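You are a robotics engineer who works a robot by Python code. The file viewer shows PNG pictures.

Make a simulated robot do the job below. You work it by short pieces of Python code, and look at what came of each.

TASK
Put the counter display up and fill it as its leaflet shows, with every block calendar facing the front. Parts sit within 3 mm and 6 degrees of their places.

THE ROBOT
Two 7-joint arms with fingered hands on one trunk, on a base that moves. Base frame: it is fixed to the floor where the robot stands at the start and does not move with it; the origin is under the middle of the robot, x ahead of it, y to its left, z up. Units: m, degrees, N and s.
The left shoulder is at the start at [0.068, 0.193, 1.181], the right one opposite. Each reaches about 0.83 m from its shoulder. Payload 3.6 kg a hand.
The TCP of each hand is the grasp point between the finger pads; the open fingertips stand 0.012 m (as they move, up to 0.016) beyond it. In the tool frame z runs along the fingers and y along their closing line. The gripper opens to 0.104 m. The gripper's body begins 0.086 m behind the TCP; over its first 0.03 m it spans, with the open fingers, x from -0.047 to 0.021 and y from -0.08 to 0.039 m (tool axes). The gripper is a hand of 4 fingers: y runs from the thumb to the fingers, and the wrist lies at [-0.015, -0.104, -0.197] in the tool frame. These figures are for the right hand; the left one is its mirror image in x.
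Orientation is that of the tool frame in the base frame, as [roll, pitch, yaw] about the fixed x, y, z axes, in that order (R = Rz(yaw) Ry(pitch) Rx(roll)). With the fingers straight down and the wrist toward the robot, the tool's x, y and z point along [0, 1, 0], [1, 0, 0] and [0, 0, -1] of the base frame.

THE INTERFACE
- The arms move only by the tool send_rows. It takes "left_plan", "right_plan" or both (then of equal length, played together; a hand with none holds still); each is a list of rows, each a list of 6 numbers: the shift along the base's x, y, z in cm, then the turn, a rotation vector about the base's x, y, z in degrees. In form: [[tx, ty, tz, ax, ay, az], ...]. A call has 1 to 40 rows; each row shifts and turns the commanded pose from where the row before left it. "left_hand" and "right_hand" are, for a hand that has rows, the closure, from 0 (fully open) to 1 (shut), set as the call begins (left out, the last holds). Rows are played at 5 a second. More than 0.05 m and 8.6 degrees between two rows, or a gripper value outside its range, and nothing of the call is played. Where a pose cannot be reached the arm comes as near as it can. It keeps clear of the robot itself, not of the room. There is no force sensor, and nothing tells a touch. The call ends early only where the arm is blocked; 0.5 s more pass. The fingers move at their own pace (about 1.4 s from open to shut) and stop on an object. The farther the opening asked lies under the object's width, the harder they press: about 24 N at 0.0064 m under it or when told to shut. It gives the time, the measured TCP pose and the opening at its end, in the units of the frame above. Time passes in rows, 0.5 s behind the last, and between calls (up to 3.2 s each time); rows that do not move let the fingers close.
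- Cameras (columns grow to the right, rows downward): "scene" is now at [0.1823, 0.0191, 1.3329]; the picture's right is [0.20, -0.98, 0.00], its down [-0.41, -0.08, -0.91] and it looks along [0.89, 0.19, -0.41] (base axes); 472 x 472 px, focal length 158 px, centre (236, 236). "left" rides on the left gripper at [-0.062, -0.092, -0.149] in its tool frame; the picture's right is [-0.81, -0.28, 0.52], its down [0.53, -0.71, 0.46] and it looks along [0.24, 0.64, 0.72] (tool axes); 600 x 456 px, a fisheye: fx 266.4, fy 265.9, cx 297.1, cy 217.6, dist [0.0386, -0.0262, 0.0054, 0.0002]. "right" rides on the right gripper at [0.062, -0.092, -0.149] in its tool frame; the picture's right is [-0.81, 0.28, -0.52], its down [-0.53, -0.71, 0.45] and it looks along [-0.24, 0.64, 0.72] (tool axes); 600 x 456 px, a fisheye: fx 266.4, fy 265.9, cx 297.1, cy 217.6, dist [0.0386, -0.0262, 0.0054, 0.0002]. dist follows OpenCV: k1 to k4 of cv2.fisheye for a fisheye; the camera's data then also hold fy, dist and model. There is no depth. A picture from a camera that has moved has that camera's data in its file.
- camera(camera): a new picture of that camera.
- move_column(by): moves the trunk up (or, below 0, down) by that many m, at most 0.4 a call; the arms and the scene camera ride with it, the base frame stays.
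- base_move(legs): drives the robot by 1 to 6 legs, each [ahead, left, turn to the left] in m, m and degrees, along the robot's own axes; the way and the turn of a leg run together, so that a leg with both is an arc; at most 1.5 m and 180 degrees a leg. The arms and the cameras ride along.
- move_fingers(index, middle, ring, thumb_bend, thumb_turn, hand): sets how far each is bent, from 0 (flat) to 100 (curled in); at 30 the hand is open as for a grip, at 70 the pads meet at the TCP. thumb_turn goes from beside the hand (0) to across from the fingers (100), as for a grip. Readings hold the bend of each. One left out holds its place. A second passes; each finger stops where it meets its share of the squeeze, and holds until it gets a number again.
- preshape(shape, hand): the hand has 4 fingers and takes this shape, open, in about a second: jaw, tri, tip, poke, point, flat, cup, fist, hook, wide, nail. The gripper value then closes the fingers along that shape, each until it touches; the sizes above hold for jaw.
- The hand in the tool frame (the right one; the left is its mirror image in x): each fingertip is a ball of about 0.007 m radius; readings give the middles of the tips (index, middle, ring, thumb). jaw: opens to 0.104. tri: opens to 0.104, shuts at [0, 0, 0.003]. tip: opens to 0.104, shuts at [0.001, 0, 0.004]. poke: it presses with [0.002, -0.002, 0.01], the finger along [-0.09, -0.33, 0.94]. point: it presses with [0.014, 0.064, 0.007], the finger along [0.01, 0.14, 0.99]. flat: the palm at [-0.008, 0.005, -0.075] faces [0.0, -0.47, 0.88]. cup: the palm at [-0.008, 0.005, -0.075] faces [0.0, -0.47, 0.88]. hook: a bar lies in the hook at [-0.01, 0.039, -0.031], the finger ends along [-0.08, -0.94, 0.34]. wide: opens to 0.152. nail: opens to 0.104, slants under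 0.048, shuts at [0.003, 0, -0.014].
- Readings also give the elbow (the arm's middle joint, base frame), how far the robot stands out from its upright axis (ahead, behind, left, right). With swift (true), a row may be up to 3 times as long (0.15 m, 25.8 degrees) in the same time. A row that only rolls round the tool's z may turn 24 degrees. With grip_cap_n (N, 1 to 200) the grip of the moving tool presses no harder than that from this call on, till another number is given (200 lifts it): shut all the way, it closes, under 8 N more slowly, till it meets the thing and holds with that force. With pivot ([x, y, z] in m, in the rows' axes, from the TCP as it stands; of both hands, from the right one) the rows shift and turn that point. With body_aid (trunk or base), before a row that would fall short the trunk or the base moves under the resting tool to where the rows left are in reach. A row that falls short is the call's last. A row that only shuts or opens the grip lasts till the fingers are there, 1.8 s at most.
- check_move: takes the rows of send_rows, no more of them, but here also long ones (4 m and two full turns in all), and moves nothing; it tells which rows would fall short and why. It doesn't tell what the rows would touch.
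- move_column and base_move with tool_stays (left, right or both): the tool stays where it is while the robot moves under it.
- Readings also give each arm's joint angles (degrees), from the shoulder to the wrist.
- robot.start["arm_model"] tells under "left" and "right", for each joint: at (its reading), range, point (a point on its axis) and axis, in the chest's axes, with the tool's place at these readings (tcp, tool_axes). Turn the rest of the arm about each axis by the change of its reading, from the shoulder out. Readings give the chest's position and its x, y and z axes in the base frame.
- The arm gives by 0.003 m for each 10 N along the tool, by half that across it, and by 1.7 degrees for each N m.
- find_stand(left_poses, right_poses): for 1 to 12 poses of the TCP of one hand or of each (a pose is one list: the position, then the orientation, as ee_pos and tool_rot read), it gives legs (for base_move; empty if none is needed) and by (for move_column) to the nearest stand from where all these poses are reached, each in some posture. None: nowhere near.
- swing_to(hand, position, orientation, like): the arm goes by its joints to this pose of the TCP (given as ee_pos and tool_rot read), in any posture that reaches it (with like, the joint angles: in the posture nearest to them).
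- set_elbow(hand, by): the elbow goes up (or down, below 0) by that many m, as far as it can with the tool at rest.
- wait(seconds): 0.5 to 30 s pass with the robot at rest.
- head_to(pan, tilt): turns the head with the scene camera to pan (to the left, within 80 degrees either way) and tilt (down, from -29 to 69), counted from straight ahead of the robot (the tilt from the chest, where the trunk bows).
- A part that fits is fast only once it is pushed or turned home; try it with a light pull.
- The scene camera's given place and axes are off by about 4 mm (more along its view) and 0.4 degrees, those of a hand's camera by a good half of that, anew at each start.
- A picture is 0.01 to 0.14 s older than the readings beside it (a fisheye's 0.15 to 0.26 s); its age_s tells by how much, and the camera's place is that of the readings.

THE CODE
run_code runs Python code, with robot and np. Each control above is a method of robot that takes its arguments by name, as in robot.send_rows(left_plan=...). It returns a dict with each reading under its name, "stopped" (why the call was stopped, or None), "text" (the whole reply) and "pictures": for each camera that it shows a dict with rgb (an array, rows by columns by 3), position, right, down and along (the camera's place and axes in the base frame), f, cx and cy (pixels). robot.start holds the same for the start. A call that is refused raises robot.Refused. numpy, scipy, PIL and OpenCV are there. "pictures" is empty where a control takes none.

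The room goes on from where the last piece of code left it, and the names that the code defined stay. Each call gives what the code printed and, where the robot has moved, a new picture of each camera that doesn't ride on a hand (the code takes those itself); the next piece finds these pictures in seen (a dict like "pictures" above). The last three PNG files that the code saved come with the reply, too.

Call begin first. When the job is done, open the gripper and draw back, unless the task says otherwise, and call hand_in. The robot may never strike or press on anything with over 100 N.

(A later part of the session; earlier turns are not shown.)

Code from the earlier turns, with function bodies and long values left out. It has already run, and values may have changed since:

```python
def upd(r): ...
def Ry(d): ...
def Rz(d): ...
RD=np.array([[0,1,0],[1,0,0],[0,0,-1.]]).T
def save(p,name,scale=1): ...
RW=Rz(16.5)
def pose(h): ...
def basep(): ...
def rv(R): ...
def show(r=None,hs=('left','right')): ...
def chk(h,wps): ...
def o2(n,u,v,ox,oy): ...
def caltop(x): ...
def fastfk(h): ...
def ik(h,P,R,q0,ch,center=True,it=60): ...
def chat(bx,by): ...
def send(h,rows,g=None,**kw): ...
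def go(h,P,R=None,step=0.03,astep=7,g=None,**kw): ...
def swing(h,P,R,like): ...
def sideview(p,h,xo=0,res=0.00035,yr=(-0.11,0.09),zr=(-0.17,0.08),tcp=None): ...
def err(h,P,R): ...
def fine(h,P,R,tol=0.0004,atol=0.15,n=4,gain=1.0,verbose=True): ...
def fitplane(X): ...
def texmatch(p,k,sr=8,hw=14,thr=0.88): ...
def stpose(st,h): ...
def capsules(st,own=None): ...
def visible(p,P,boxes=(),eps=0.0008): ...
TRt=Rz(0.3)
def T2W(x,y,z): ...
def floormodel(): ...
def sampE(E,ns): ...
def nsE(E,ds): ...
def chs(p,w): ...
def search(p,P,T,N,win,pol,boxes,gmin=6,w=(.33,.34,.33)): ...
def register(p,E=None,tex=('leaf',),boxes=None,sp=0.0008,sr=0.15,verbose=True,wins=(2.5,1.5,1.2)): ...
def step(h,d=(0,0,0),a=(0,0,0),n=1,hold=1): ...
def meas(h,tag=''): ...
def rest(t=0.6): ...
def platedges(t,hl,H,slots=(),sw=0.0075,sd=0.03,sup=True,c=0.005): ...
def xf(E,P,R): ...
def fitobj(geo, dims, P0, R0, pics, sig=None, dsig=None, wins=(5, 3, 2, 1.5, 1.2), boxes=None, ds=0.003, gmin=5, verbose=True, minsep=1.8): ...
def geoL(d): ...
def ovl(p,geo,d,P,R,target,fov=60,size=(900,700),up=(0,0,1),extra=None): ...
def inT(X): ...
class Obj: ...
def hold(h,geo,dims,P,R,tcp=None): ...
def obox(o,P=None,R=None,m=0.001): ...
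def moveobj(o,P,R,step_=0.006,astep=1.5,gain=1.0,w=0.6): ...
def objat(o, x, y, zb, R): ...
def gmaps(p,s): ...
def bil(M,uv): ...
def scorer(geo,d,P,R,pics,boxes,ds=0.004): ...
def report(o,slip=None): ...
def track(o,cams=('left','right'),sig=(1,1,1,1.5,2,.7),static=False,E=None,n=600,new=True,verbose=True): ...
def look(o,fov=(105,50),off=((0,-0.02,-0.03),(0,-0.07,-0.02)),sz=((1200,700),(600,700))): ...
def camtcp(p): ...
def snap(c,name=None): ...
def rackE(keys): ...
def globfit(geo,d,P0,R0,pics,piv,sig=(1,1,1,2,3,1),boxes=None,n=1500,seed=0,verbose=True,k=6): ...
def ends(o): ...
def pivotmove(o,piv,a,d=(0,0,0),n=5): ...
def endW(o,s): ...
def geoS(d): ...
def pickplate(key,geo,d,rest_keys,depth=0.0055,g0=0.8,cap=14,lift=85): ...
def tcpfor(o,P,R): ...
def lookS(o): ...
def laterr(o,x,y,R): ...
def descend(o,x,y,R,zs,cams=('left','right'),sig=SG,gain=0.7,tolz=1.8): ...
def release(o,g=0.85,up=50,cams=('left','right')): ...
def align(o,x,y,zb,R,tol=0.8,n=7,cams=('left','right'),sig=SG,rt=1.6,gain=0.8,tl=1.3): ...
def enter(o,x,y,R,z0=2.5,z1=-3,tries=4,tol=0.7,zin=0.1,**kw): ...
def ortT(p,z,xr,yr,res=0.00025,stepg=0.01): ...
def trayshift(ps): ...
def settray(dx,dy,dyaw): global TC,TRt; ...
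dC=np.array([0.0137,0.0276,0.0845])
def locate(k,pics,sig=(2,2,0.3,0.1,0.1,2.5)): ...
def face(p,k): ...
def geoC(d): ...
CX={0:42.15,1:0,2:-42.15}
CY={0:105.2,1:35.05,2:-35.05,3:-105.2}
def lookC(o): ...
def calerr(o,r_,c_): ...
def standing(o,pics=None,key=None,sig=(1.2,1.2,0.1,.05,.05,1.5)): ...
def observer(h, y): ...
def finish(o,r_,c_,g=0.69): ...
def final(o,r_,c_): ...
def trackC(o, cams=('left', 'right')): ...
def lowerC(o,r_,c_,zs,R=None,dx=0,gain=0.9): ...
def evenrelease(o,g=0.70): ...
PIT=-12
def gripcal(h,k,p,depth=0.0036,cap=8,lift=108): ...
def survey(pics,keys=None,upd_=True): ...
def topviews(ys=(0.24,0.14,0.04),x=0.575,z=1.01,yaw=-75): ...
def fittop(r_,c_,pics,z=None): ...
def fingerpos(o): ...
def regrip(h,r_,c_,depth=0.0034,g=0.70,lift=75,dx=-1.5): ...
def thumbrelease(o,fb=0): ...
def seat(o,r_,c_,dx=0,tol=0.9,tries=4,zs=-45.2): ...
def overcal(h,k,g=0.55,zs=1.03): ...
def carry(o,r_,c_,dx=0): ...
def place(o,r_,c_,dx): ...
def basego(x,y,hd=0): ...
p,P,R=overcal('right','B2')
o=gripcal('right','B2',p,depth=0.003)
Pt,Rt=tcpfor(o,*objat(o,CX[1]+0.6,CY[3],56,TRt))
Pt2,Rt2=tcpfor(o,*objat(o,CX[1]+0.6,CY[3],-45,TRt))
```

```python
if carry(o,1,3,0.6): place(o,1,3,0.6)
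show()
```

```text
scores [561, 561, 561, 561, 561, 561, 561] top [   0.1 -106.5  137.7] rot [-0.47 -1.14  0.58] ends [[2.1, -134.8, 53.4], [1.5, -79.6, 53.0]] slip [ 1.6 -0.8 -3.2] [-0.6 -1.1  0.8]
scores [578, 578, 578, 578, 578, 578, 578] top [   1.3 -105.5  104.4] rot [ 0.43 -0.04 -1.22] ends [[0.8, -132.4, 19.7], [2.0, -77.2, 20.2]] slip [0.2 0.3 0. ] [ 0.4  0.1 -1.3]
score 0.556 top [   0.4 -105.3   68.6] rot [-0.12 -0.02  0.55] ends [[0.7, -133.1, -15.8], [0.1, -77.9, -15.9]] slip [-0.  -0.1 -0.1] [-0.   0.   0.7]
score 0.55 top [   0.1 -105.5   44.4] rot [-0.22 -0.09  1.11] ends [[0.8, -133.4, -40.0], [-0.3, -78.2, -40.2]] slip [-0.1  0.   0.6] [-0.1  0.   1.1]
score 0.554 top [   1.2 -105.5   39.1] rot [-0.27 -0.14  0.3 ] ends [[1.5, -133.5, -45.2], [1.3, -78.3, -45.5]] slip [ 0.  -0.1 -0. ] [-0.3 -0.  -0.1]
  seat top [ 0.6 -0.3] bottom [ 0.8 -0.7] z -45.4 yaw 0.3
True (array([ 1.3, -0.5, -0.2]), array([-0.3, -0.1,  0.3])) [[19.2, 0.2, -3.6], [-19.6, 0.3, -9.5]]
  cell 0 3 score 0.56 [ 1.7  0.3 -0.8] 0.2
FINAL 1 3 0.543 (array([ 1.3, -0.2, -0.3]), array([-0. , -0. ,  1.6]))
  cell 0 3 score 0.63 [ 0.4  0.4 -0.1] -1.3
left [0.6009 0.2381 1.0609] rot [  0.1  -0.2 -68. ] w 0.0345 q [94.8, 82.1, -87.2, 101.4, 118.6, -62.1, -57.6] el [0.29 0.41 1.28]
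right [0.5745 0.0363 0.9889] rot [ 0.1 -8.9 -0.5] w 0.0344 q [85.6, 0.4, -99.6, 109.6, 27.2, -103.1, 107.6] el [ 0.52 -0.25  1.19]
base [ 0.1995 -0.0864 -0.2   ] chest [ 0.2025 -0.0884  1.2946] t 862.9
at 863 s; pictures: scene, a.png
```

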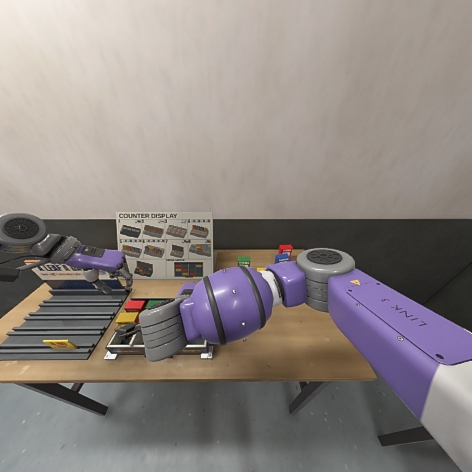

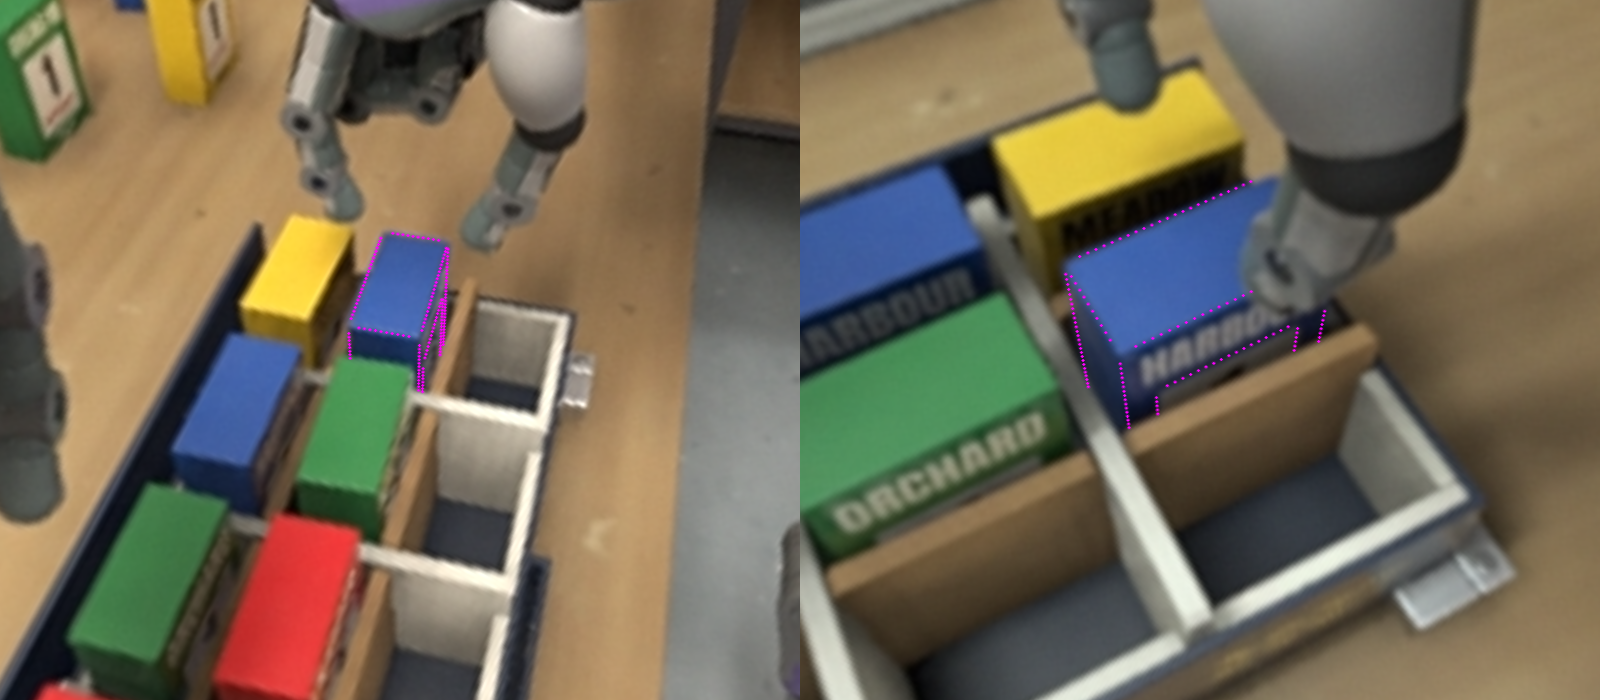

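```python
step('right',(0,0,30),n=2)
go('right',[0.65,-0.2,1.03],Ry(PIT)@RD)
p,P,R=overcal('right','B1',g=0.58)
locate('R2',[p],sig=(4,4,0.3,0.1,0.1,4))
save(ovl(p,geoC,dC,P,R,P+[0,0,-0.02],70,(1000,750)),'a');show()
```

```text
reg right edges 0 None tex 0 None dTCP [ 0.  0. -0.] [0. 0. 0.]
scores [551, 551, 551, 551, 551] fit n,med [(163, 0.19)]
B1 [ 0.8598 -0.3026  0.9427] [ 0.  -0.  11.8] moved [ 0.3 -1.4  0. ]
scores [523, 523, 523, 523, 520] fit n,med [(39, 0.1)]
R2 [ 0.9266 -0.3355  0.9427] [-0.   -0.    6.02] moved [ 3.1 -1.3  0. ]
left [0.5994 0.2369 1.0594] rot [  0.1  -0.2 -68. ] w 0.0345 q [94.9, 82.1, -87.1, 101.6, 118.5, -62.1, -57.5] el [0.29 0.41 1.28]
right [ 0.8596 -0.3022  0.9738] rot [  1.1 -12.5  11.9] w 0.0432 q [94.8, 39.9, -104.7, 70.2, 55.8, -25.6, 44.7] el [ 0.47 -0.46  1.24]
base [ 0.1995 -0.0864 -0.2   ] chest [ 0.2015 -0.0888  1.2945] t 870.9
at 871 s; pictures: scene, a.png
```

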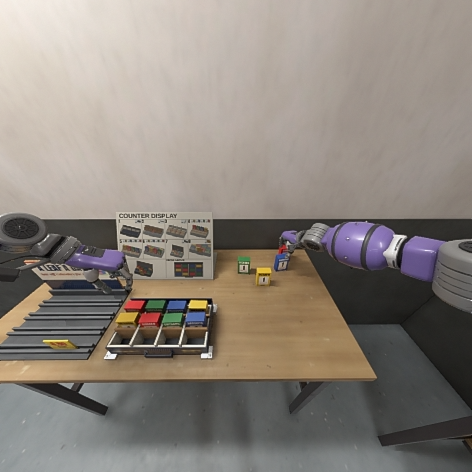

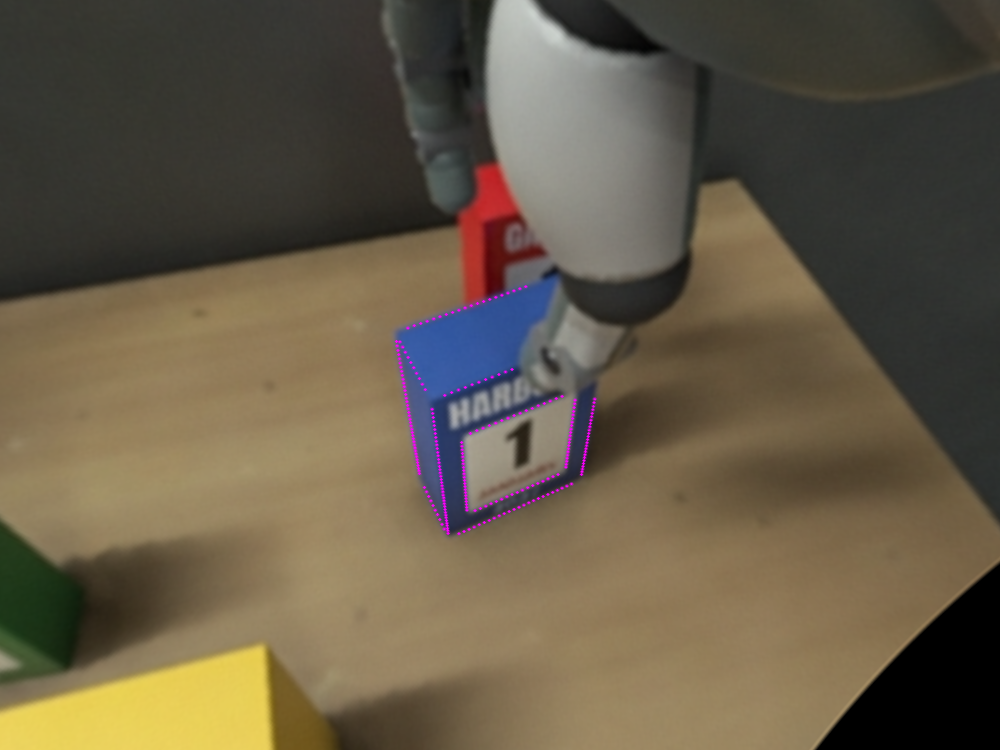

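```python
def smooth(h,Pt,Rt,v=0.016):
    P0,R0=pose(h);a=rv(Rt@R0.T);d=np.array(Pt)-P0;n=max(6,int(np.linalg.norm(d)/v),int(np.linalg.norm(a)/2.5));s=(1-np.cos(np.linspace(0,np.pi,n+1)))/2
    send(h,[[float(v) for v in np.r_[RW@d*100,RW@a]*k] for k in np.diff(s)]);rest()
o=gripcal('right','B1',p,depth=0.003)
smooth('right',[0.69,-0.33,1.05],Ry(PIT+2)@RD)
basego(0.085,0.19);observer('left',0.248);rest()
track(o,sig=(1.5,1.5,1.5,3,3,2.5),verbose=False)
Pt,Rt=tcpfor(o,*objat(o,CX[2],CY[0],56,TRt));Pt2,Rt2=tcpfor(o,*objat(o,CX[2],CY[0],-45,TRt))
print(chk('right',[(Pt,Rt),(Pt2,Rt2)]));show();lookC(o)
```

```text
grip err [ 0.8878 -0.7446 -0.4873]
0.0242 [[0.0007, 0.0184, 0.0037], [-0.0077, -0.0044, -0.0573], [-0.0253, -0.0056, -0.0642], [0.0, -0.022, 0.0036]]
scores [548, 548, 548, 548, 548, 548, 548] top [ 284.2 -445.6  144.7] rot [ 0.07 -2.05 12.06] ends [[293.0, -472.2, 60.3], [281.4, -418.2, 60.2]] slip [-3.1  0.3  2.2] [ 0.2 -2.   0.4]
inhand [ 0.22   -1.2542 -5.2749] [ 9.7666 -0.14   -0.1475] [[20.9, 0.4, -5.5], [-18.9, -0.1, -12.3]]
base [0.0808 0.1888 0.    ] None
scores [575, 575, 575, 575, 575, 575, 575] top [   2.3 -192.4  146. ] rot [ 0.36 -0.21 -0.25] ends [[2.4, -219.5, 61.3], [2.7, -164.3, 61.7]] slip [ 1.7 -0.8 -2.4] [ 0.3 -0.1 -0.3]
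every row is in reach
right fingertips at the last pose, as now bent (base frame): [[0.457, 0.394, 0.944], [0.429, 0.378, 1.002], [0.431, 0.361, 1.008], [0.42, 0.383, 0.938]]
left [0.6002 0.4298 1.0579] rot [ -0.1  -0.1 -67.9] w 0.0345 q [96.8, 56.8, -86.8, 81.9, 114.8, -61.6, -50.6] el [0.3  0.63 1.27]
right [ 0.5758 -0.0495  1.0503] rot [ 0.1 -9.9  0.1] w 0.0242 q [104.5, 67.4, -104.2, 121.8, 38.3, -57.0, 73.1] el [ 0.26 -0.28  1.29]
base [0.0806 0.1892 0.    ] chest [0.088  0.1886 1.2943] t 888.0
at 888 s; pictures: scene, a.png
```

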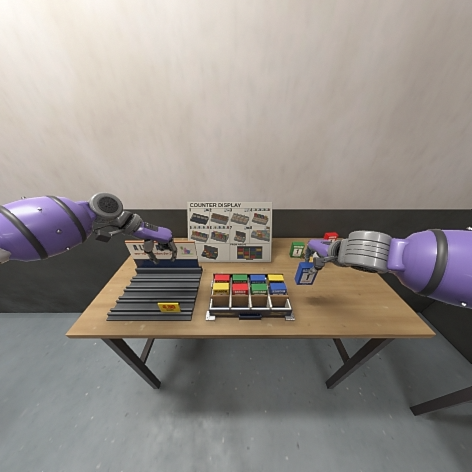

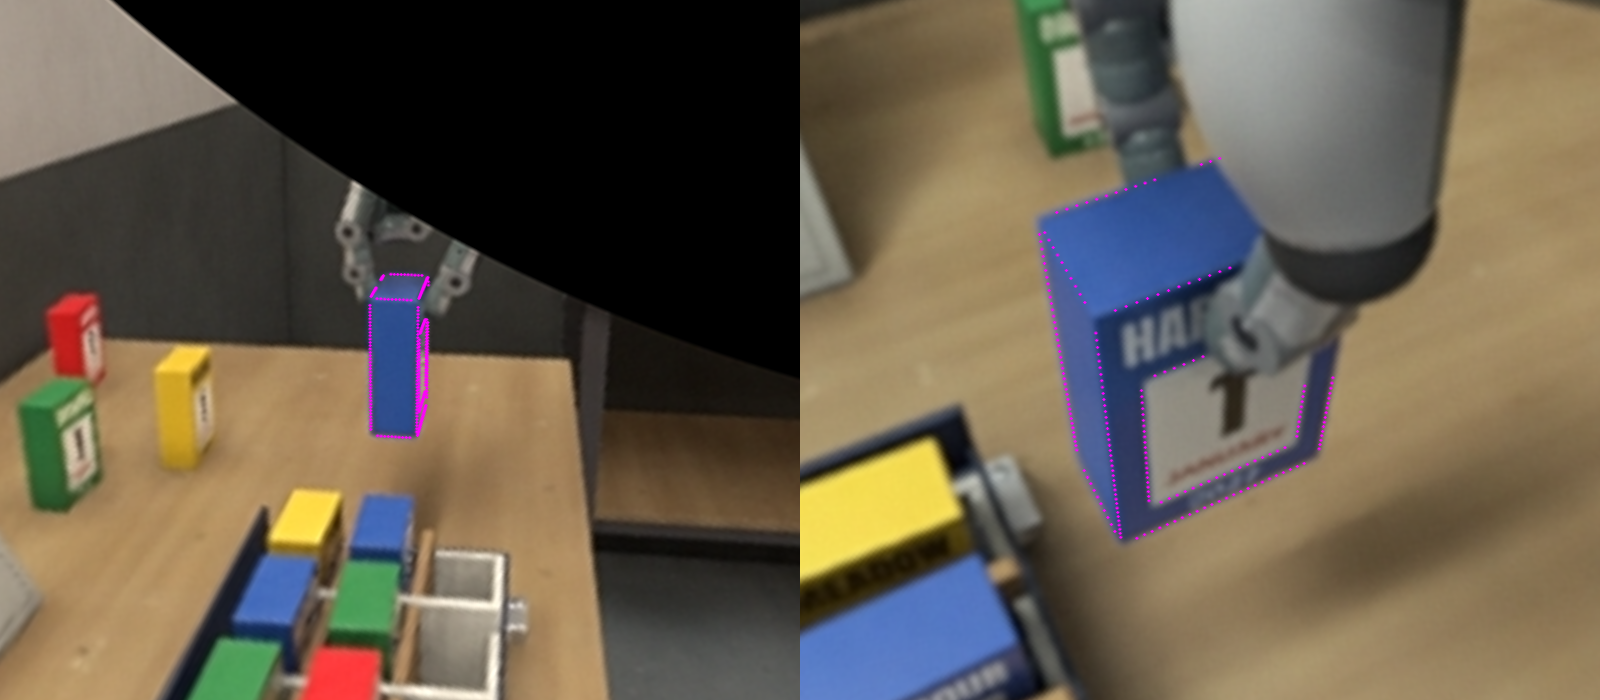

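```python
if carry(o,2,0,0.0): place(o,2,0,0.0)
show()
```

```text
scores [593, 593, 593, 593, 593, 593, 593] top [-42.6 108.1 141.9] rot [ 0.77 -0.75 -1.76] ends [[-42.3, 81.7, 57.1], [-40.6, 136.8, 57.8]] slip [-0.6  0.6  0.4] [ 0.6 -0.4 -1.4]
scores [603, 603, 603, 603, 603, 603, 603] top [-42.  105.1 104. ] rot [-0.31  0.36  0.74] ends [[-42.1, 77.1, 19.7], [-42.8, 132.3, 19.4]] slip [ 0.3 -0.4 -0.2] [-0.1  0.1  1. ]
score 0.581 top [-42.4 105.7  69.7] rot [-0.63 -0.1   0.8 ] ends [[-41.9, 77.1, -14.5], [-42.6, 132.3, -15.1]] slip [-0.   0.3  0.2] [-0.5 -0.   0.3]
score 0.567 top [-41.7 105.5  44.6] rot [-0.86 -0.1   1.48] ends [[-40.8, 76.6, -39.5], [-42.3, 131.8, -40.3]] slip [ 0.1 -0.2  0.2] [-0.7 -0.   1.7]
score 0.572 top [-42.  105.   38.8] rot [-0.27 -0.15  0.41] ends [[-41.6, 77.0, -45.6], [-42.0, 132.2, -45.8]] slip [0.  0.  0.1] [-0.2 -0.   0.2]
  seat top [ 0.2 -0.2] bottom [ 0.4 -0.6] z -45.7 yaw 0.4
True (array([ 0.3, -0.4, -0.5]), array([-0.3, -0.1,  0.4])) [[19.5, 0.5, -3.9], [-20.5, 1.0, -9.3]]
  cell 1 0 score 0.62 [ 1.4  0.7 -0.1] 2.0
FINAL 2 0 0.582 (array([-1.3,  0.3, -0.1]), array([-0. , -0. ,  0.8]))
  cell 1 0 score 0.64 [1.2 0.5 0.4] 1.4
left [0.5995 0.429  1.0586] rot [ -0.1  -0.1 -67.9] w 0.0345 q [96.8, 56.8, -86.8, 81.9, 114.8, -61.6, -50.6] el [0.3  0.63 1.27]
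right [0.5305 0.2465 0.9886] rot [ 0.4 -9.3 -0.7] w 0.0356 q [93.1, 14.1, -103.4, 110.5, 29.7, -89.0, 105.3] el [ 0.41 -0.05  1.23]
base [0.0806 0.1892 0.    ] chest [0.088  0.1886 1.2944] t 906.4
at 906 s; pictures: scene, a.png
```

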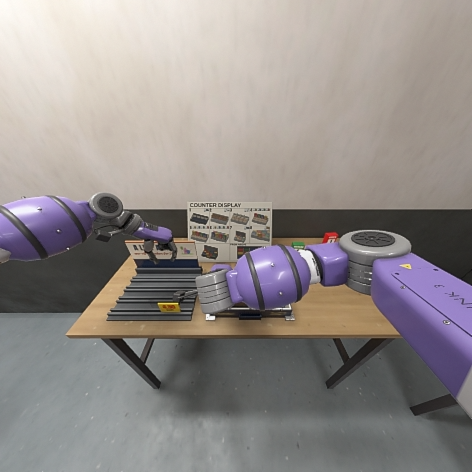

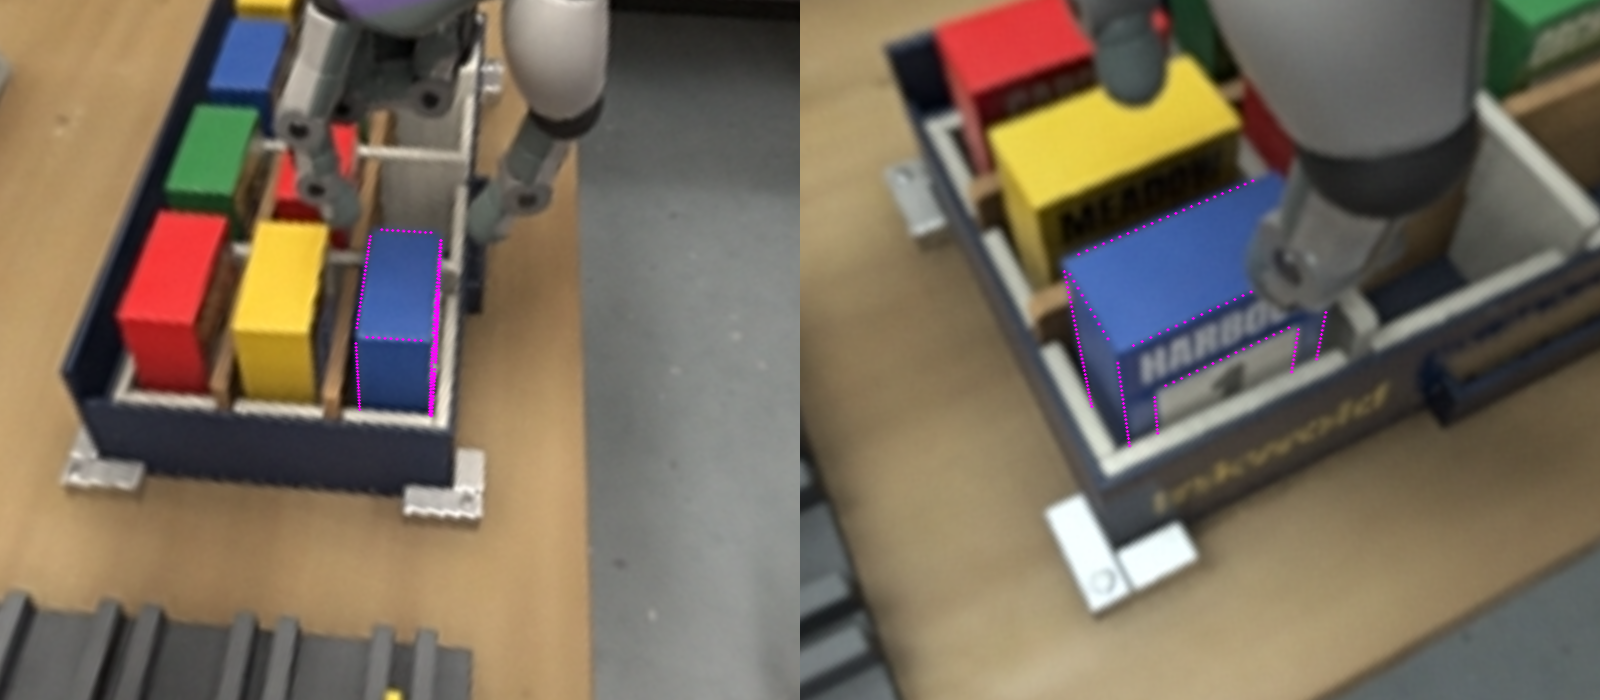

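```python
step('right',(0,0,45),n=3);go('right',[0.60,-0.05,1.04],Ry(PIT)@RD)
basego(0.10,0.115);observer('left',0.178)
p,P,R=overcal('right','Y3')
assert np.linalg.norm(P[:2]-[0.771,-0.2031])<0.005
o=gripcal('right','Y3',p,depth=0.003)
Pt,Rt=tcpfor(o,*objat(o,CX[2],CY[1],56,TRt));Pt2,Rt2=tcpfor(o,*objat(o,CX[2],CY[1],-45,TRt))
t=chk('right',[(Pt,Rt),(Pt2,Rt2)]);print(t);show()
save(ovl(o.pics['right'],geoC,dC,o.P,o.R,o.P+[0,0,-0.03],70,(900,700)),'a')
```

```text
base [0.1028 0.1123 0.2   ] None
reg right edges 0 None tex 22 0.05 dTCP [-0.22  0.64 -0.12] [0.1  0.06 0.09]
scores [533, 533, 533, 533, 533] fit n,med [(161, 0.18)]
Y3 [ 0.7711 -0.203   0.9427] [0.   0.   1.07] moved [0. 0. 0.]
grip err [ 0.1547 -0.2324 -0.3173]
0.0243 [[0.0006, 0.0172, 0.0041], [-0.0079, -0.0032, -0.056], [-0.0247, -0.006, -0.0643], [-0.0002, -0.0201, 0.0036]]
scores [546, 546, 546, 546, 546, 546, 546] top [ 196.2 -346.7  145.1] rot [ 0.42 -2.05  1.78] ends [[200.1, -373.7, 60.4], [198.4, -318.5, 60.8]] slip [-2.   0.1  1.7] [ 0.4 -2.   0.9]
inhand [-0.0532 -0.7478 -4.7434] [10.0468  0.7316 -0.729 ] [[19.7, 0.0, -5.0], [-17.6, -0.0, -11.6]]
every row is in reach
right fingertips at the last pose, as now bent (base frame): [[0.477, 0.327, 0.941], [0.449, 0.311, 1.0], [0.45, 0.294, 1.007], [0.441, 0.316, 0.936]]
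left [0.6002 0.3775 1.0576] rot [  0.1   0.1 -67.9] w 0.0345 q [95.8, 61.3, -86.1, 85.1, 115.1, -62.3, -52.0] el [0.3  0.57 1.27]
right [ 0.7709 -0.204   1.048 ] rot [ -0.3 -12.    1. ] w 0.0242 q [104.7, 48.4, -107.4, 69.9, 67.1, -31.4, 38.8] el [ 0.35 -0.29  1.29]
base [0.1028 0.1122 0.2   ] chest [0.1074 0.1155 1.2949] t 925.8
at 926 s; pictures: scene, a.png
```

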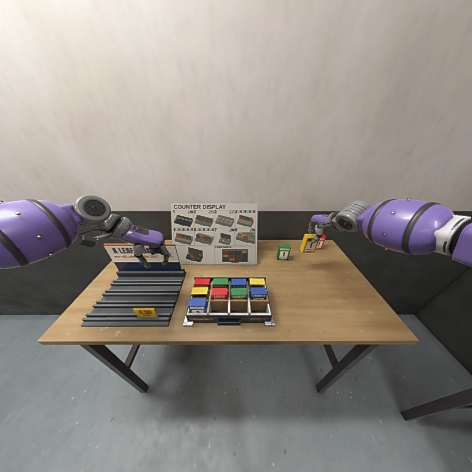

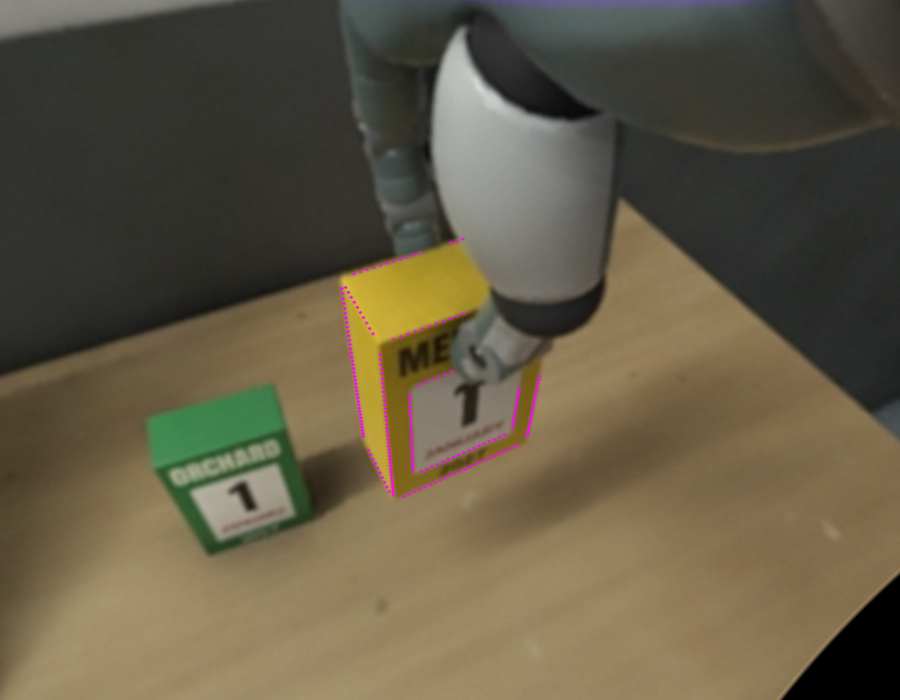

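```python
if carry(o,2,1,0.4): place(o,2,1,0.4)
show()
```

```text
scores [565, 565, 565, 565, 565, 565, 565] top [-41.4  35.9 138.4] rot [ 0.26  0.31 -1.54] ends [[-42.6, 8.7, 53.8], [-41.1, 63.9, 54.0]] slip [ 1.6 -0.3 -2.6] [ 0.5  0.3 -1.3]
scores [602, 602, 602, 602, 602, 602, 602] top [-41.7  36.1 104.4] rot [ 0.12 -0.01  0.08] ends [[-41.7, 8.7, 19.8], [-41.7, 63.9, 19.9]] slip [0.1 0.1 0.1] [-0.1  0.2  0.6]
score 0.589 top [-42.1  34.6  70. ] rot [-0.17 -0.06  0.01] ends [[-42.0, 6.7, -14.5], [-42.0, 61.9, -14.6]] slip [-0.2  0.1  0.6] [-0.3 -0.  -0.1]
score 0.572 top [-41.3  33.9  42.8] rot [-0.02 -0.18  0.64] ends [[-40.8, 6.3, -41.6], [-41.4, 61.5, -41.7]] slip [-0.2 -0.  -0. ] [ 0.1 -0.   0.4]
score 0.583 top [-42.2  36.5  39.1] rot [-0.6   0.41 -0.15] ends [[-42.8, 8.1, -45.1], [-42.7, 63.2, -45.7]] slip [ 0.5 -0.1 -0.4] [-0.5  0.  -0. ]
  seat top [-0.4  1.5] bottom [-1.   0.6] z -45.4 yaw -0.2
score 0.583 top [-42.   34.8  42.5] rot [-0.11 -0.06  0.12] ends [[-41.9, 7.0, -41.9], [-42.0, 62.2, -42.0]] slip [-0.1  0.2  0.2] [-0.  -0.   0.3]
score 0.59 top [-41.6  34.7  39.3] rot [ 0.17 -0.06 -0.15] ends [[-41.5, 7.3, -45.3], [-41.4, 62.5, -45.1]] slip [ 0.1 -0.1 -0.3] [ 0.3 -0.  -0.3]
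  seat top [ 0.2 -0.4] bottom [ 0.3 -0.1] z -45.2 yaw -0.1
True (array([ 0.6, -0.2, -0. ]), array([ 0.2, -0.1, -0.1])) [[18.0, 0.3, -2.4], [-19.7, 1.7, -8.4]]
  cell 1 1 score 0.54 [1.  0.4 0.3] 3.8
FINAL 2 1 0.641 (array([-0.1,  0.4,  0.3]), array([-0.,  0.,  1.]))
  cell 1 1 score 0.58 [-1.4  0.   0.4] 1.2
left [0.6001 0.3775 1.0577] rot [ -0.   -0.  -67.9] w 0.0345 q [96.0, 61.4, -86.0, 85.2, 115.1, -62.3, -51.9] el [0.3  0.57 1.27]
right [0.5303 0.1757 0.9893] rot [ -0.4 -10.6  -0.4] w 0.0348 q [95.3, 11.8, -106.8, 113.4, 30.0, -91.7, 109.6] el [ 0.43 -0.11  1.24]
base [0.1028 0.1122 0.2   ] chest [0.1075 0.116  1.2946] t 948.1
at 948 s; pictures: scene, a.png
```

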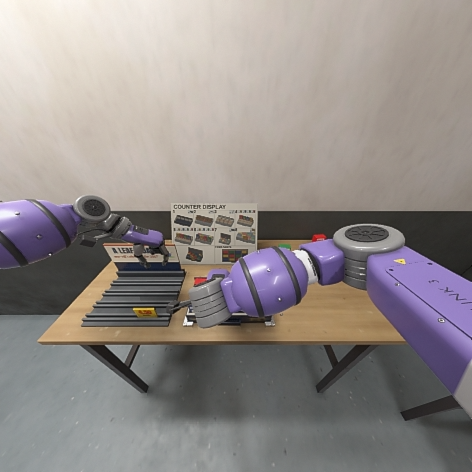

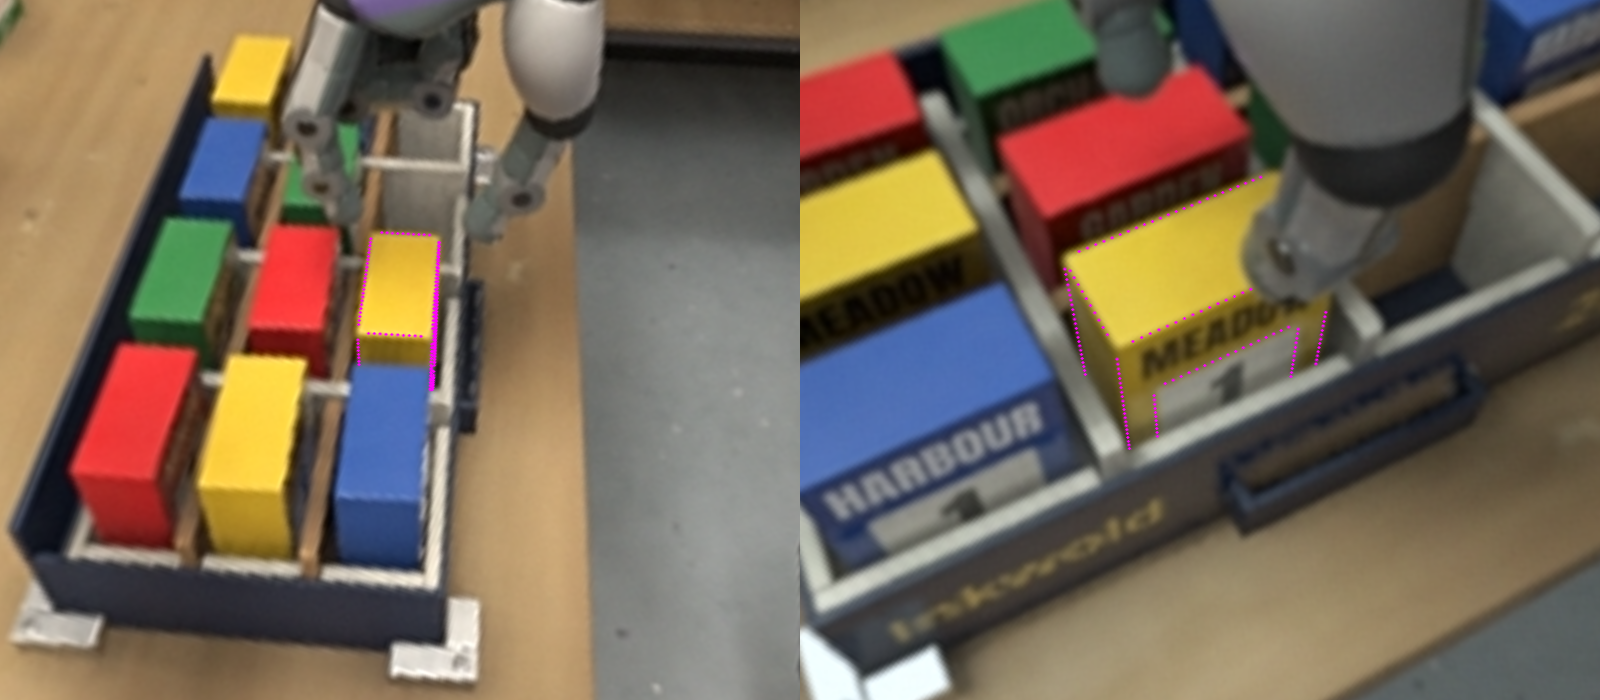

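```python
step('right',(0,0,45),n=3);go('right',[0.60,-0.08,1.05],Ry(PIT)@RD);go('left',[0.53,0.43,1.07],Rz(-60)@RD)
basego(0.22,-0.10)
p,P,R=overcal('right','R2')
assert np.linalg.norm(P[:2]-[0.9266,-0.3355])<0.005
save(ovl(p,geoC,dC,P,R,P+[0,0,-0.02],70,(1000,750)),'a');show()
```

```text
base [ 0.2162 -0.0957  0.2   ] None
reg right edges 0 None tex 0 None dTCP [ 0. -0. -0.] [0. 0. 0.]
scores [554, 554, 554, 554, 554] fit n,med [(161, 0.23)]
R2 [ 0.9255 -0.3348  0.9427] [ 0.   -0.    5.58] moved [-1.1  0.7  0. ]
left [0.646  0.2202 1.0726] rot [  0.1   0.1 -60.3] w 0.0345 q [95.1, 79.3, -84.2, 101.5, 113.4, -60.2, -45.3] el [0.33 0.4  1.28]
right [ 0.9252 -0.335   0.9737] rot [  0.3 -12.    6. ] w 0.0472 q [97.2, 31.6, -110.8, 52.3, 72.6, -22.3, 35.3] el [ 0.52 -0.43  1.25]
base [ 0.2219 -0.0943  0.2   ] chest [ 0.2243 -0.0953  1.2935] t 960.7
at 961 s; pictures: scene, a.png
```

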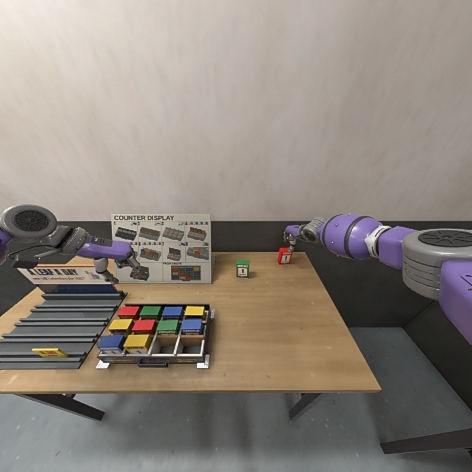

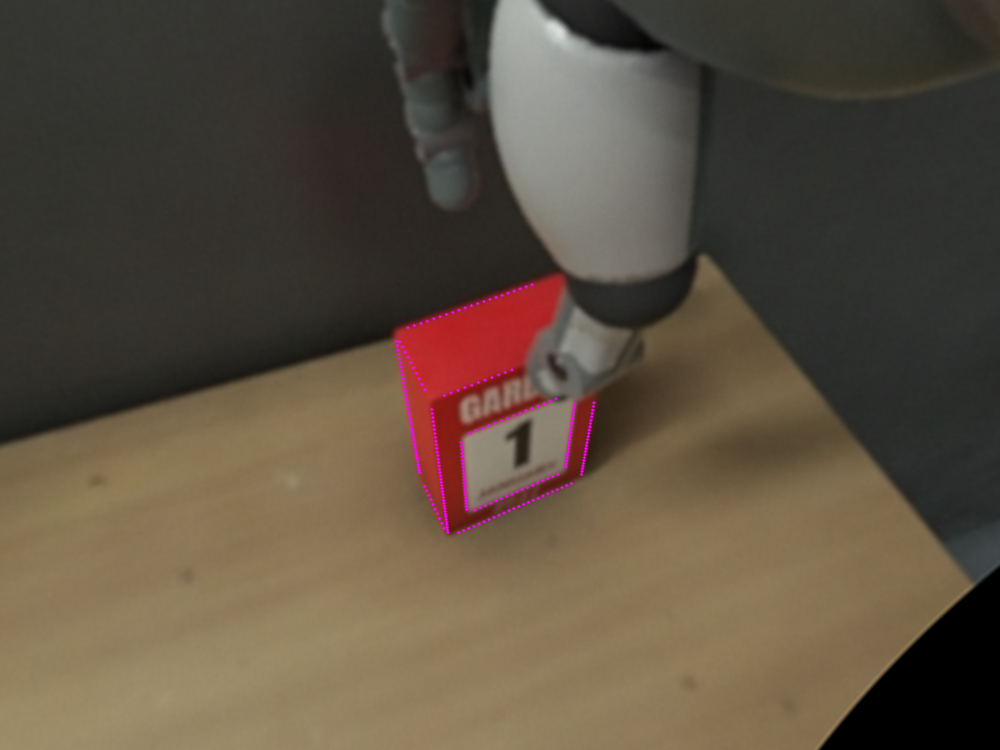

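```python
o=gripcal('right','R2',p,depth=0.003)
smooth('right',[0.72,-0.30,1.05],Ry(PIT+2)@RD)
basego(0.11,0.05);observer('left',0.108);rest()
track(o,sig=(1.5,1.5,1.5,3,3,2.5),verbose=False)
Pt,Rt=tcpfor(o,*objat(o,CX[2],CY[2],56,TRt));Pt2,Rt2=tcpfor(o,*objat(o,CX[2],CY[2],-45,TRt))
t=chk('right',[(Pt,Rt),(Pt2,Rt2)]);print(t);show();lookC(o)
```

```text
grip err [-0.5721  0.2867 -0.064 ]
0.021 [[-0.0001, 0.0164, 0.0037], [-0.009, -0.0028, -0.0569], [-0.025, -0.0073, -0.0647], [0.0, -0.0222, 0.0022]]
scores [582, 582, 582, 582, 582, 582, 582] top [ 349.3 -479.4  144.8] rot [ 0.22 -2.71  5.74] ends [[356.1, -506.3, 60.3], [350.5, -451.4, 60.4]] slip [-3.5 -0.3  2.2] [ 0.3 -2.7  0.3]
inhand [ 0.2634 -2.8766 -5.6846] [9.2436 0.2878 0.1427] [[20.5, -0.4, -6.2], [-17.8, -0.4, -10.9]]
base [ 0.109   0.0478 -0.3   ] None
scores [595, 595, 595, 595, 595, 595, 595] top [  33.  -301.4  145.3] rot [ 0.47 -0.19 -1.04] ends [[32.7, -328.3, 60.6], [33.7, -273.1, 61.1]] slip [ 1.9 -0.7 -2.7] [ 0.1  0.4 -0.4]
every row is in reach
right fingertips at the last pose, as now bent (base frame): [[0.495, 0.26, 0.942], [0.469, 0.243, 1.002], [0.472, 0.227, 1.008], [0.459, 0.249, 0.937]]
left [0.598  0.3079 1.0596] rot [ -0.2   0.  -68. ] w 0.0345 q [94.1, 63.2, -82.7, 88.3, 113.4, -62.9, -49.9] el [0.3  0.51 1.26]
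right [ 0.6088 -0.1582  1.0511] rot [ -0.  -10.   -0.4] w 0.0203 q [111.4, 60.1, -111.9, 121.4, 37.2, -59.0, 81.3] el [ 0.31 -0.4   1.3 ]
base [ 0.1088  0.048  -0.3   ] chest [0.1139 0.0485 1.291 ] t 977.0
at 977 s; pictures: scene, a.png
```

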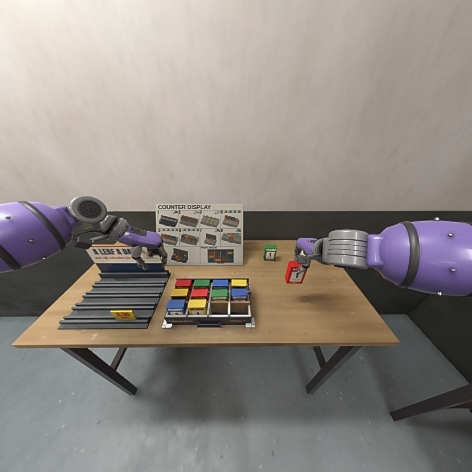

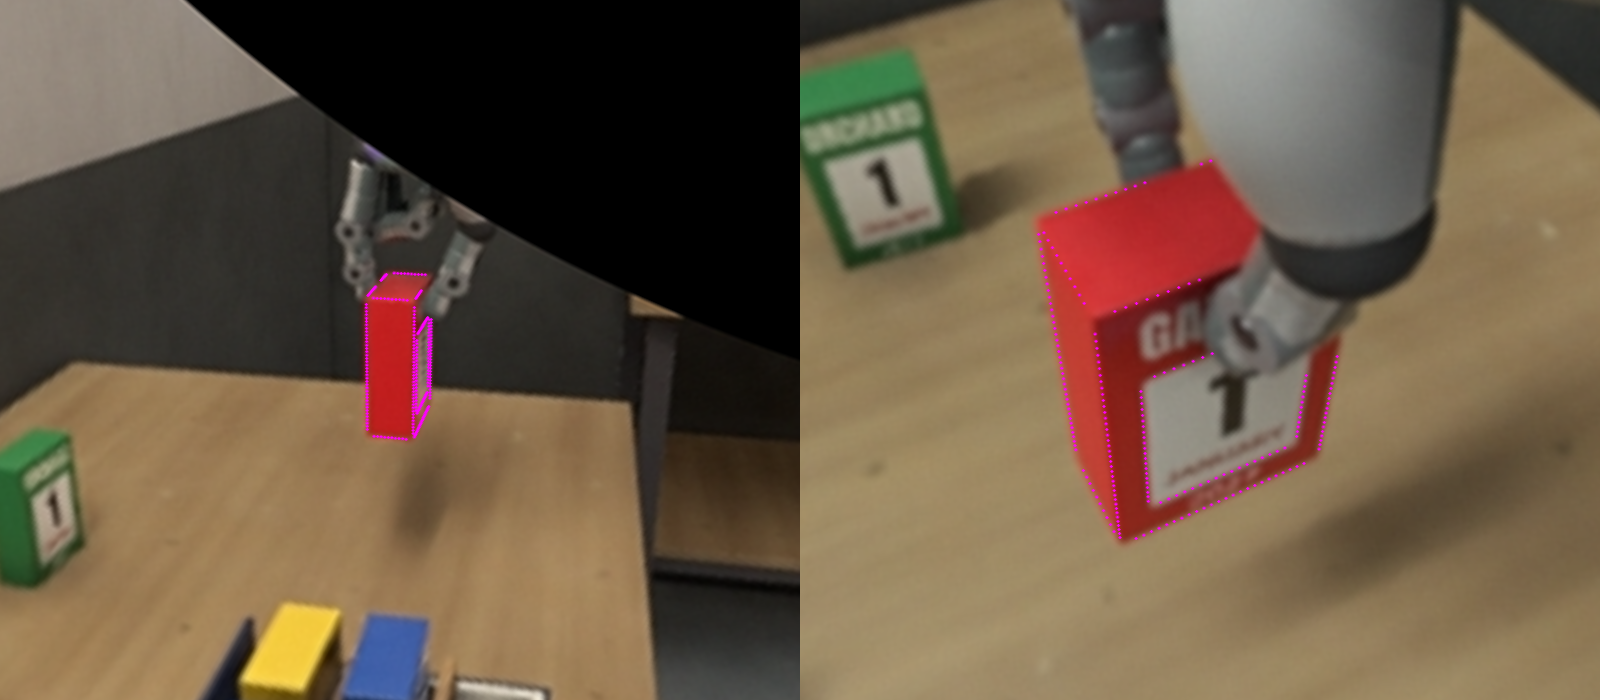

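```python
if carry(o,2,2,0.4): place(o,2,2,0.4)
show()
```

```text
scores [606, 606, 606, 606, 606, 606, 606] top [-44.  -33.8 140.3] rot [ 0.31  0.12 -0.23] ends [[-44.2, -60.9, 55.6], [-44.0, -5.7, 55.9]] slip [ 0.2  0.1 -0.3] [-0.1  0.  -0. ]
scores [614, 614, 614, 614, 614, 614, 614] top [-42.5 -35.  103.9] rot [0.1  0.14 0.46] ends [[-42.5, -62.4, 19.3], [-42.9, -7.2, 19.4]] slip [-0.1  0.   0.2] [0.3 0.1 0.2]
score 0.615 top [-41.2 -35.3  69.8] rot [-0.34 -0.36  0.1 ] ends [[-40.6, -63.4, -14.5], [-40.7, -8.2, -14.8]] slip [ 0.1  0.1 -0. ] [-0.4 -0.   0.1]
score 0.589 top [-41.6 -35.1  43.4] rot [-0.27  0.16  0.08] ends [[-41.8, -63.2, -40.9], [-41.9, -8.0, -41.2]] slip [ 0.   0.2 -0.3] [ 0.1 -0.  -0.1]
score 0.583 top [-41.5 -35.3  39. ] rot [ 0.51  0.09 -0.07] ends [[-41.7, -62.2, -45.7], [-41.6, -7.0, -45.3]] slip [-0.1 -0.1  0.2] [ 0.3  0.  -0.1]
  seat top [ 0.3 -0.3] bottom [0.1 0.5] z -45.5 yaw -0.1
True (array([ 0.6,  0.1, -0.3]), array([ 0.5,  0.1, -0.1])) [[18.6, 0.2, -4.3], [-19.8, 0.0, -8.2]]
  cell 1 2 score 0.49 [ 0.7 -0.2 -0.3] 3.2
FINAL 2 2 0.58 (array([-0.6,  0.4,  0.3]), array([-0. ,  0. ,  1.5]))
  cell 1 2 score 0.56 [-1.2 -0.3 -1. ] 2.6
left [0.5979 0.308  1.0596] rot [ -0.2   0.  -68. ] w 0.0345 q [94.1, 63.2, -82.7, 88.3, 113.4, -62.9, -49.9] el [0.3  0.5  1.26]
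right [0.5311 0.1083 0.9893] rot [ 0.1 -9.5  0.5] w 0.0342 q [98.3, 11.9, -108.7, 114.9, 32.3, -89.8, 111.5] el [ 0.44 -0.18  1.25]
base [ 0.1088  0.048  -0.3   ] chest [0.1141 0.0491 1.2921] t 995.0
at 995 s; pictures: scene, a.png
```

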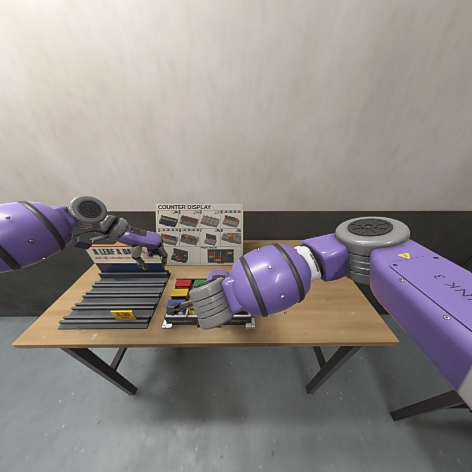

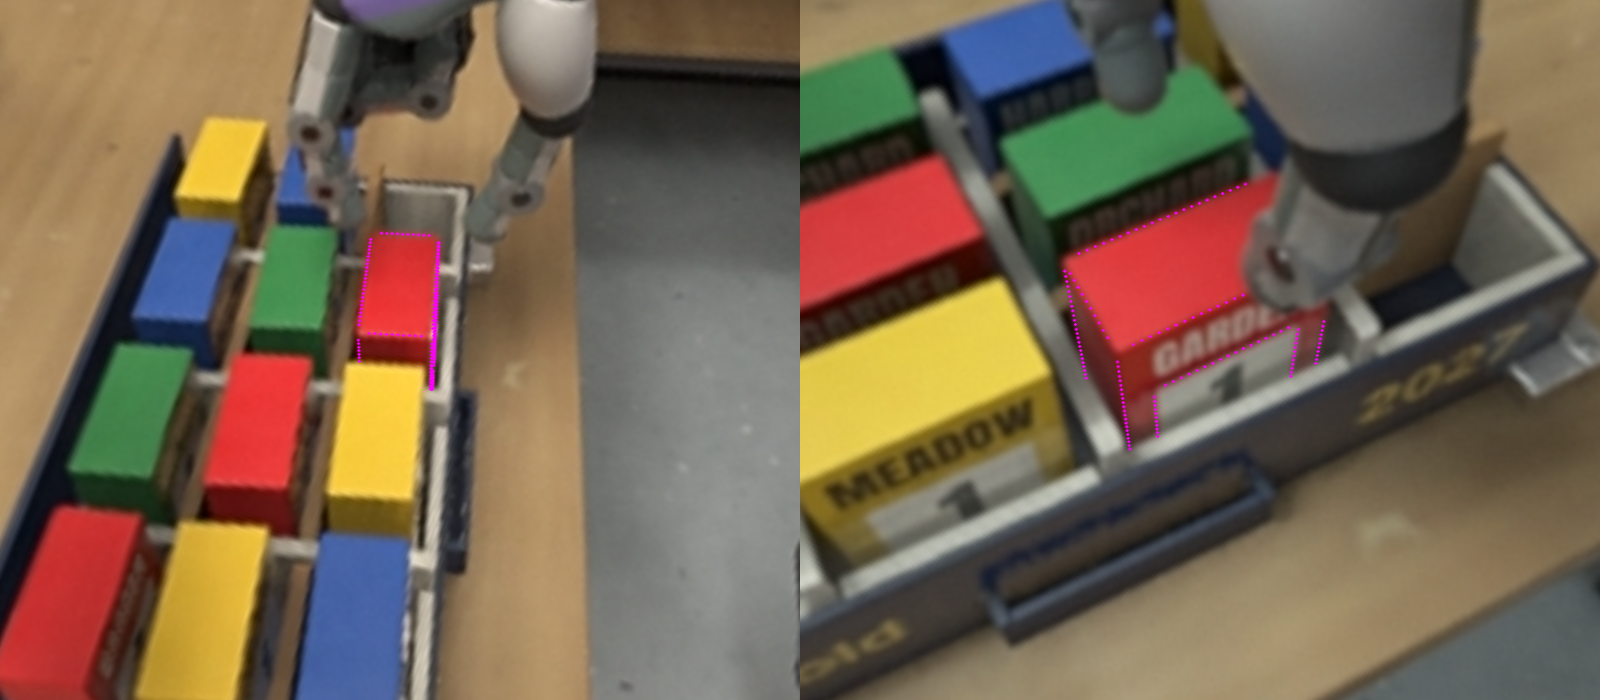

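```python
step('right',(0,0,45),n=3);go('right',[0.62,-0.1,1.04],Ry(PIT)@RD)
basego(0.14,-0.02);observer('left',0.038)
p,P,R=overcal('right','G2')
assert np.linalg.norm(P[:2]-[0.84,-0.1232])<0.005
o=gripcal('right','G2',p,depth=0.003)
Pt,Rt=tcpfor(o,*objat(o,CX[2],CY[3],56,TRt));Pt2,Rt2=tcpfor(o,*objat(o,CX[2],CY[3],-45,TRt))
t=chk('right',[(Pt,Rt),(Pt2,Rt2)]);print(t);show()
save(ovl(o.pics['right'],geoC,dC,o.P,o.R,o.P+[0,0,-0.03],70,(900,700)),'a')
```

```text
base [ 0.14 -0.02  0.1 ] None
reg right edges 0 None tex 22 0.07 dTCP [-0.23  0.39 -0.44] [0.09 0.07 0.02]
scores [540, 540, 540, 540, 540] fit n,med [(160, 0.16)]
G2 [ 0.8396 -0.1232  0.9427] [ 0.   -0.   -4.26] moved [-0.4  0.   0. ]
grip err [-0.7068 -0.5996  0.5574]
0.0229 [[0.0008, 0.0158, 0.0042], [-0.0082, -0.003, -0.057], [-0.0247, -0.0068, -0.0646], [-0.0001, -0.0222, 0.0034]]
scores [542, 542, 542, 542, 542, 542, 542] top [ 264.9 -266.6  144.3] rot [ 0.73 -1.91 -4.06] ends [[265.8, -293.1, 59.5], [269.7, -238.1, 60.3]] slip [-2.2  1.2  0.8] [ 0.7 -1.9  0.3]
inhand [ 0.6076 -2.0855 -4.8278] [ 9.971   0.9431 -0.337 ] [[19.2, -0.0, -5.8], [-17.7, 1.0, -10.8]]
every row is in reach
right fingertips at the last pose, as now bent (base frame): [[0.516, 0.194, 0.941], [0.491, 0.178, 0.998], [0.492, 0.161, 1.006], [0.48, 0.184, 0.935]]
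left [0.6001 0.2372 1.0615] rot [ -0.1   0.1 -67.7] w 0.0345 q [93.4, 67.9, -82.4, 96.8, 111.8, -61.1, -46.0] el [0.31 0.45 1.27]
right [ 0.8405 -0.1255  1.0482] rot [ -0.8 -11.9  -4.4] w 0.0229 q [104.5, 20.2, -106.9, 63.1, 51.7, -48.4, 69.7] el [ 0.47 -0.29  1.28]
base [ 0.1401 -0.0202  0.1   ] chest [ 0.1456 -0.0193  1.2928] t 1014.1
at 1014 s; pictures: scene, a.png
```

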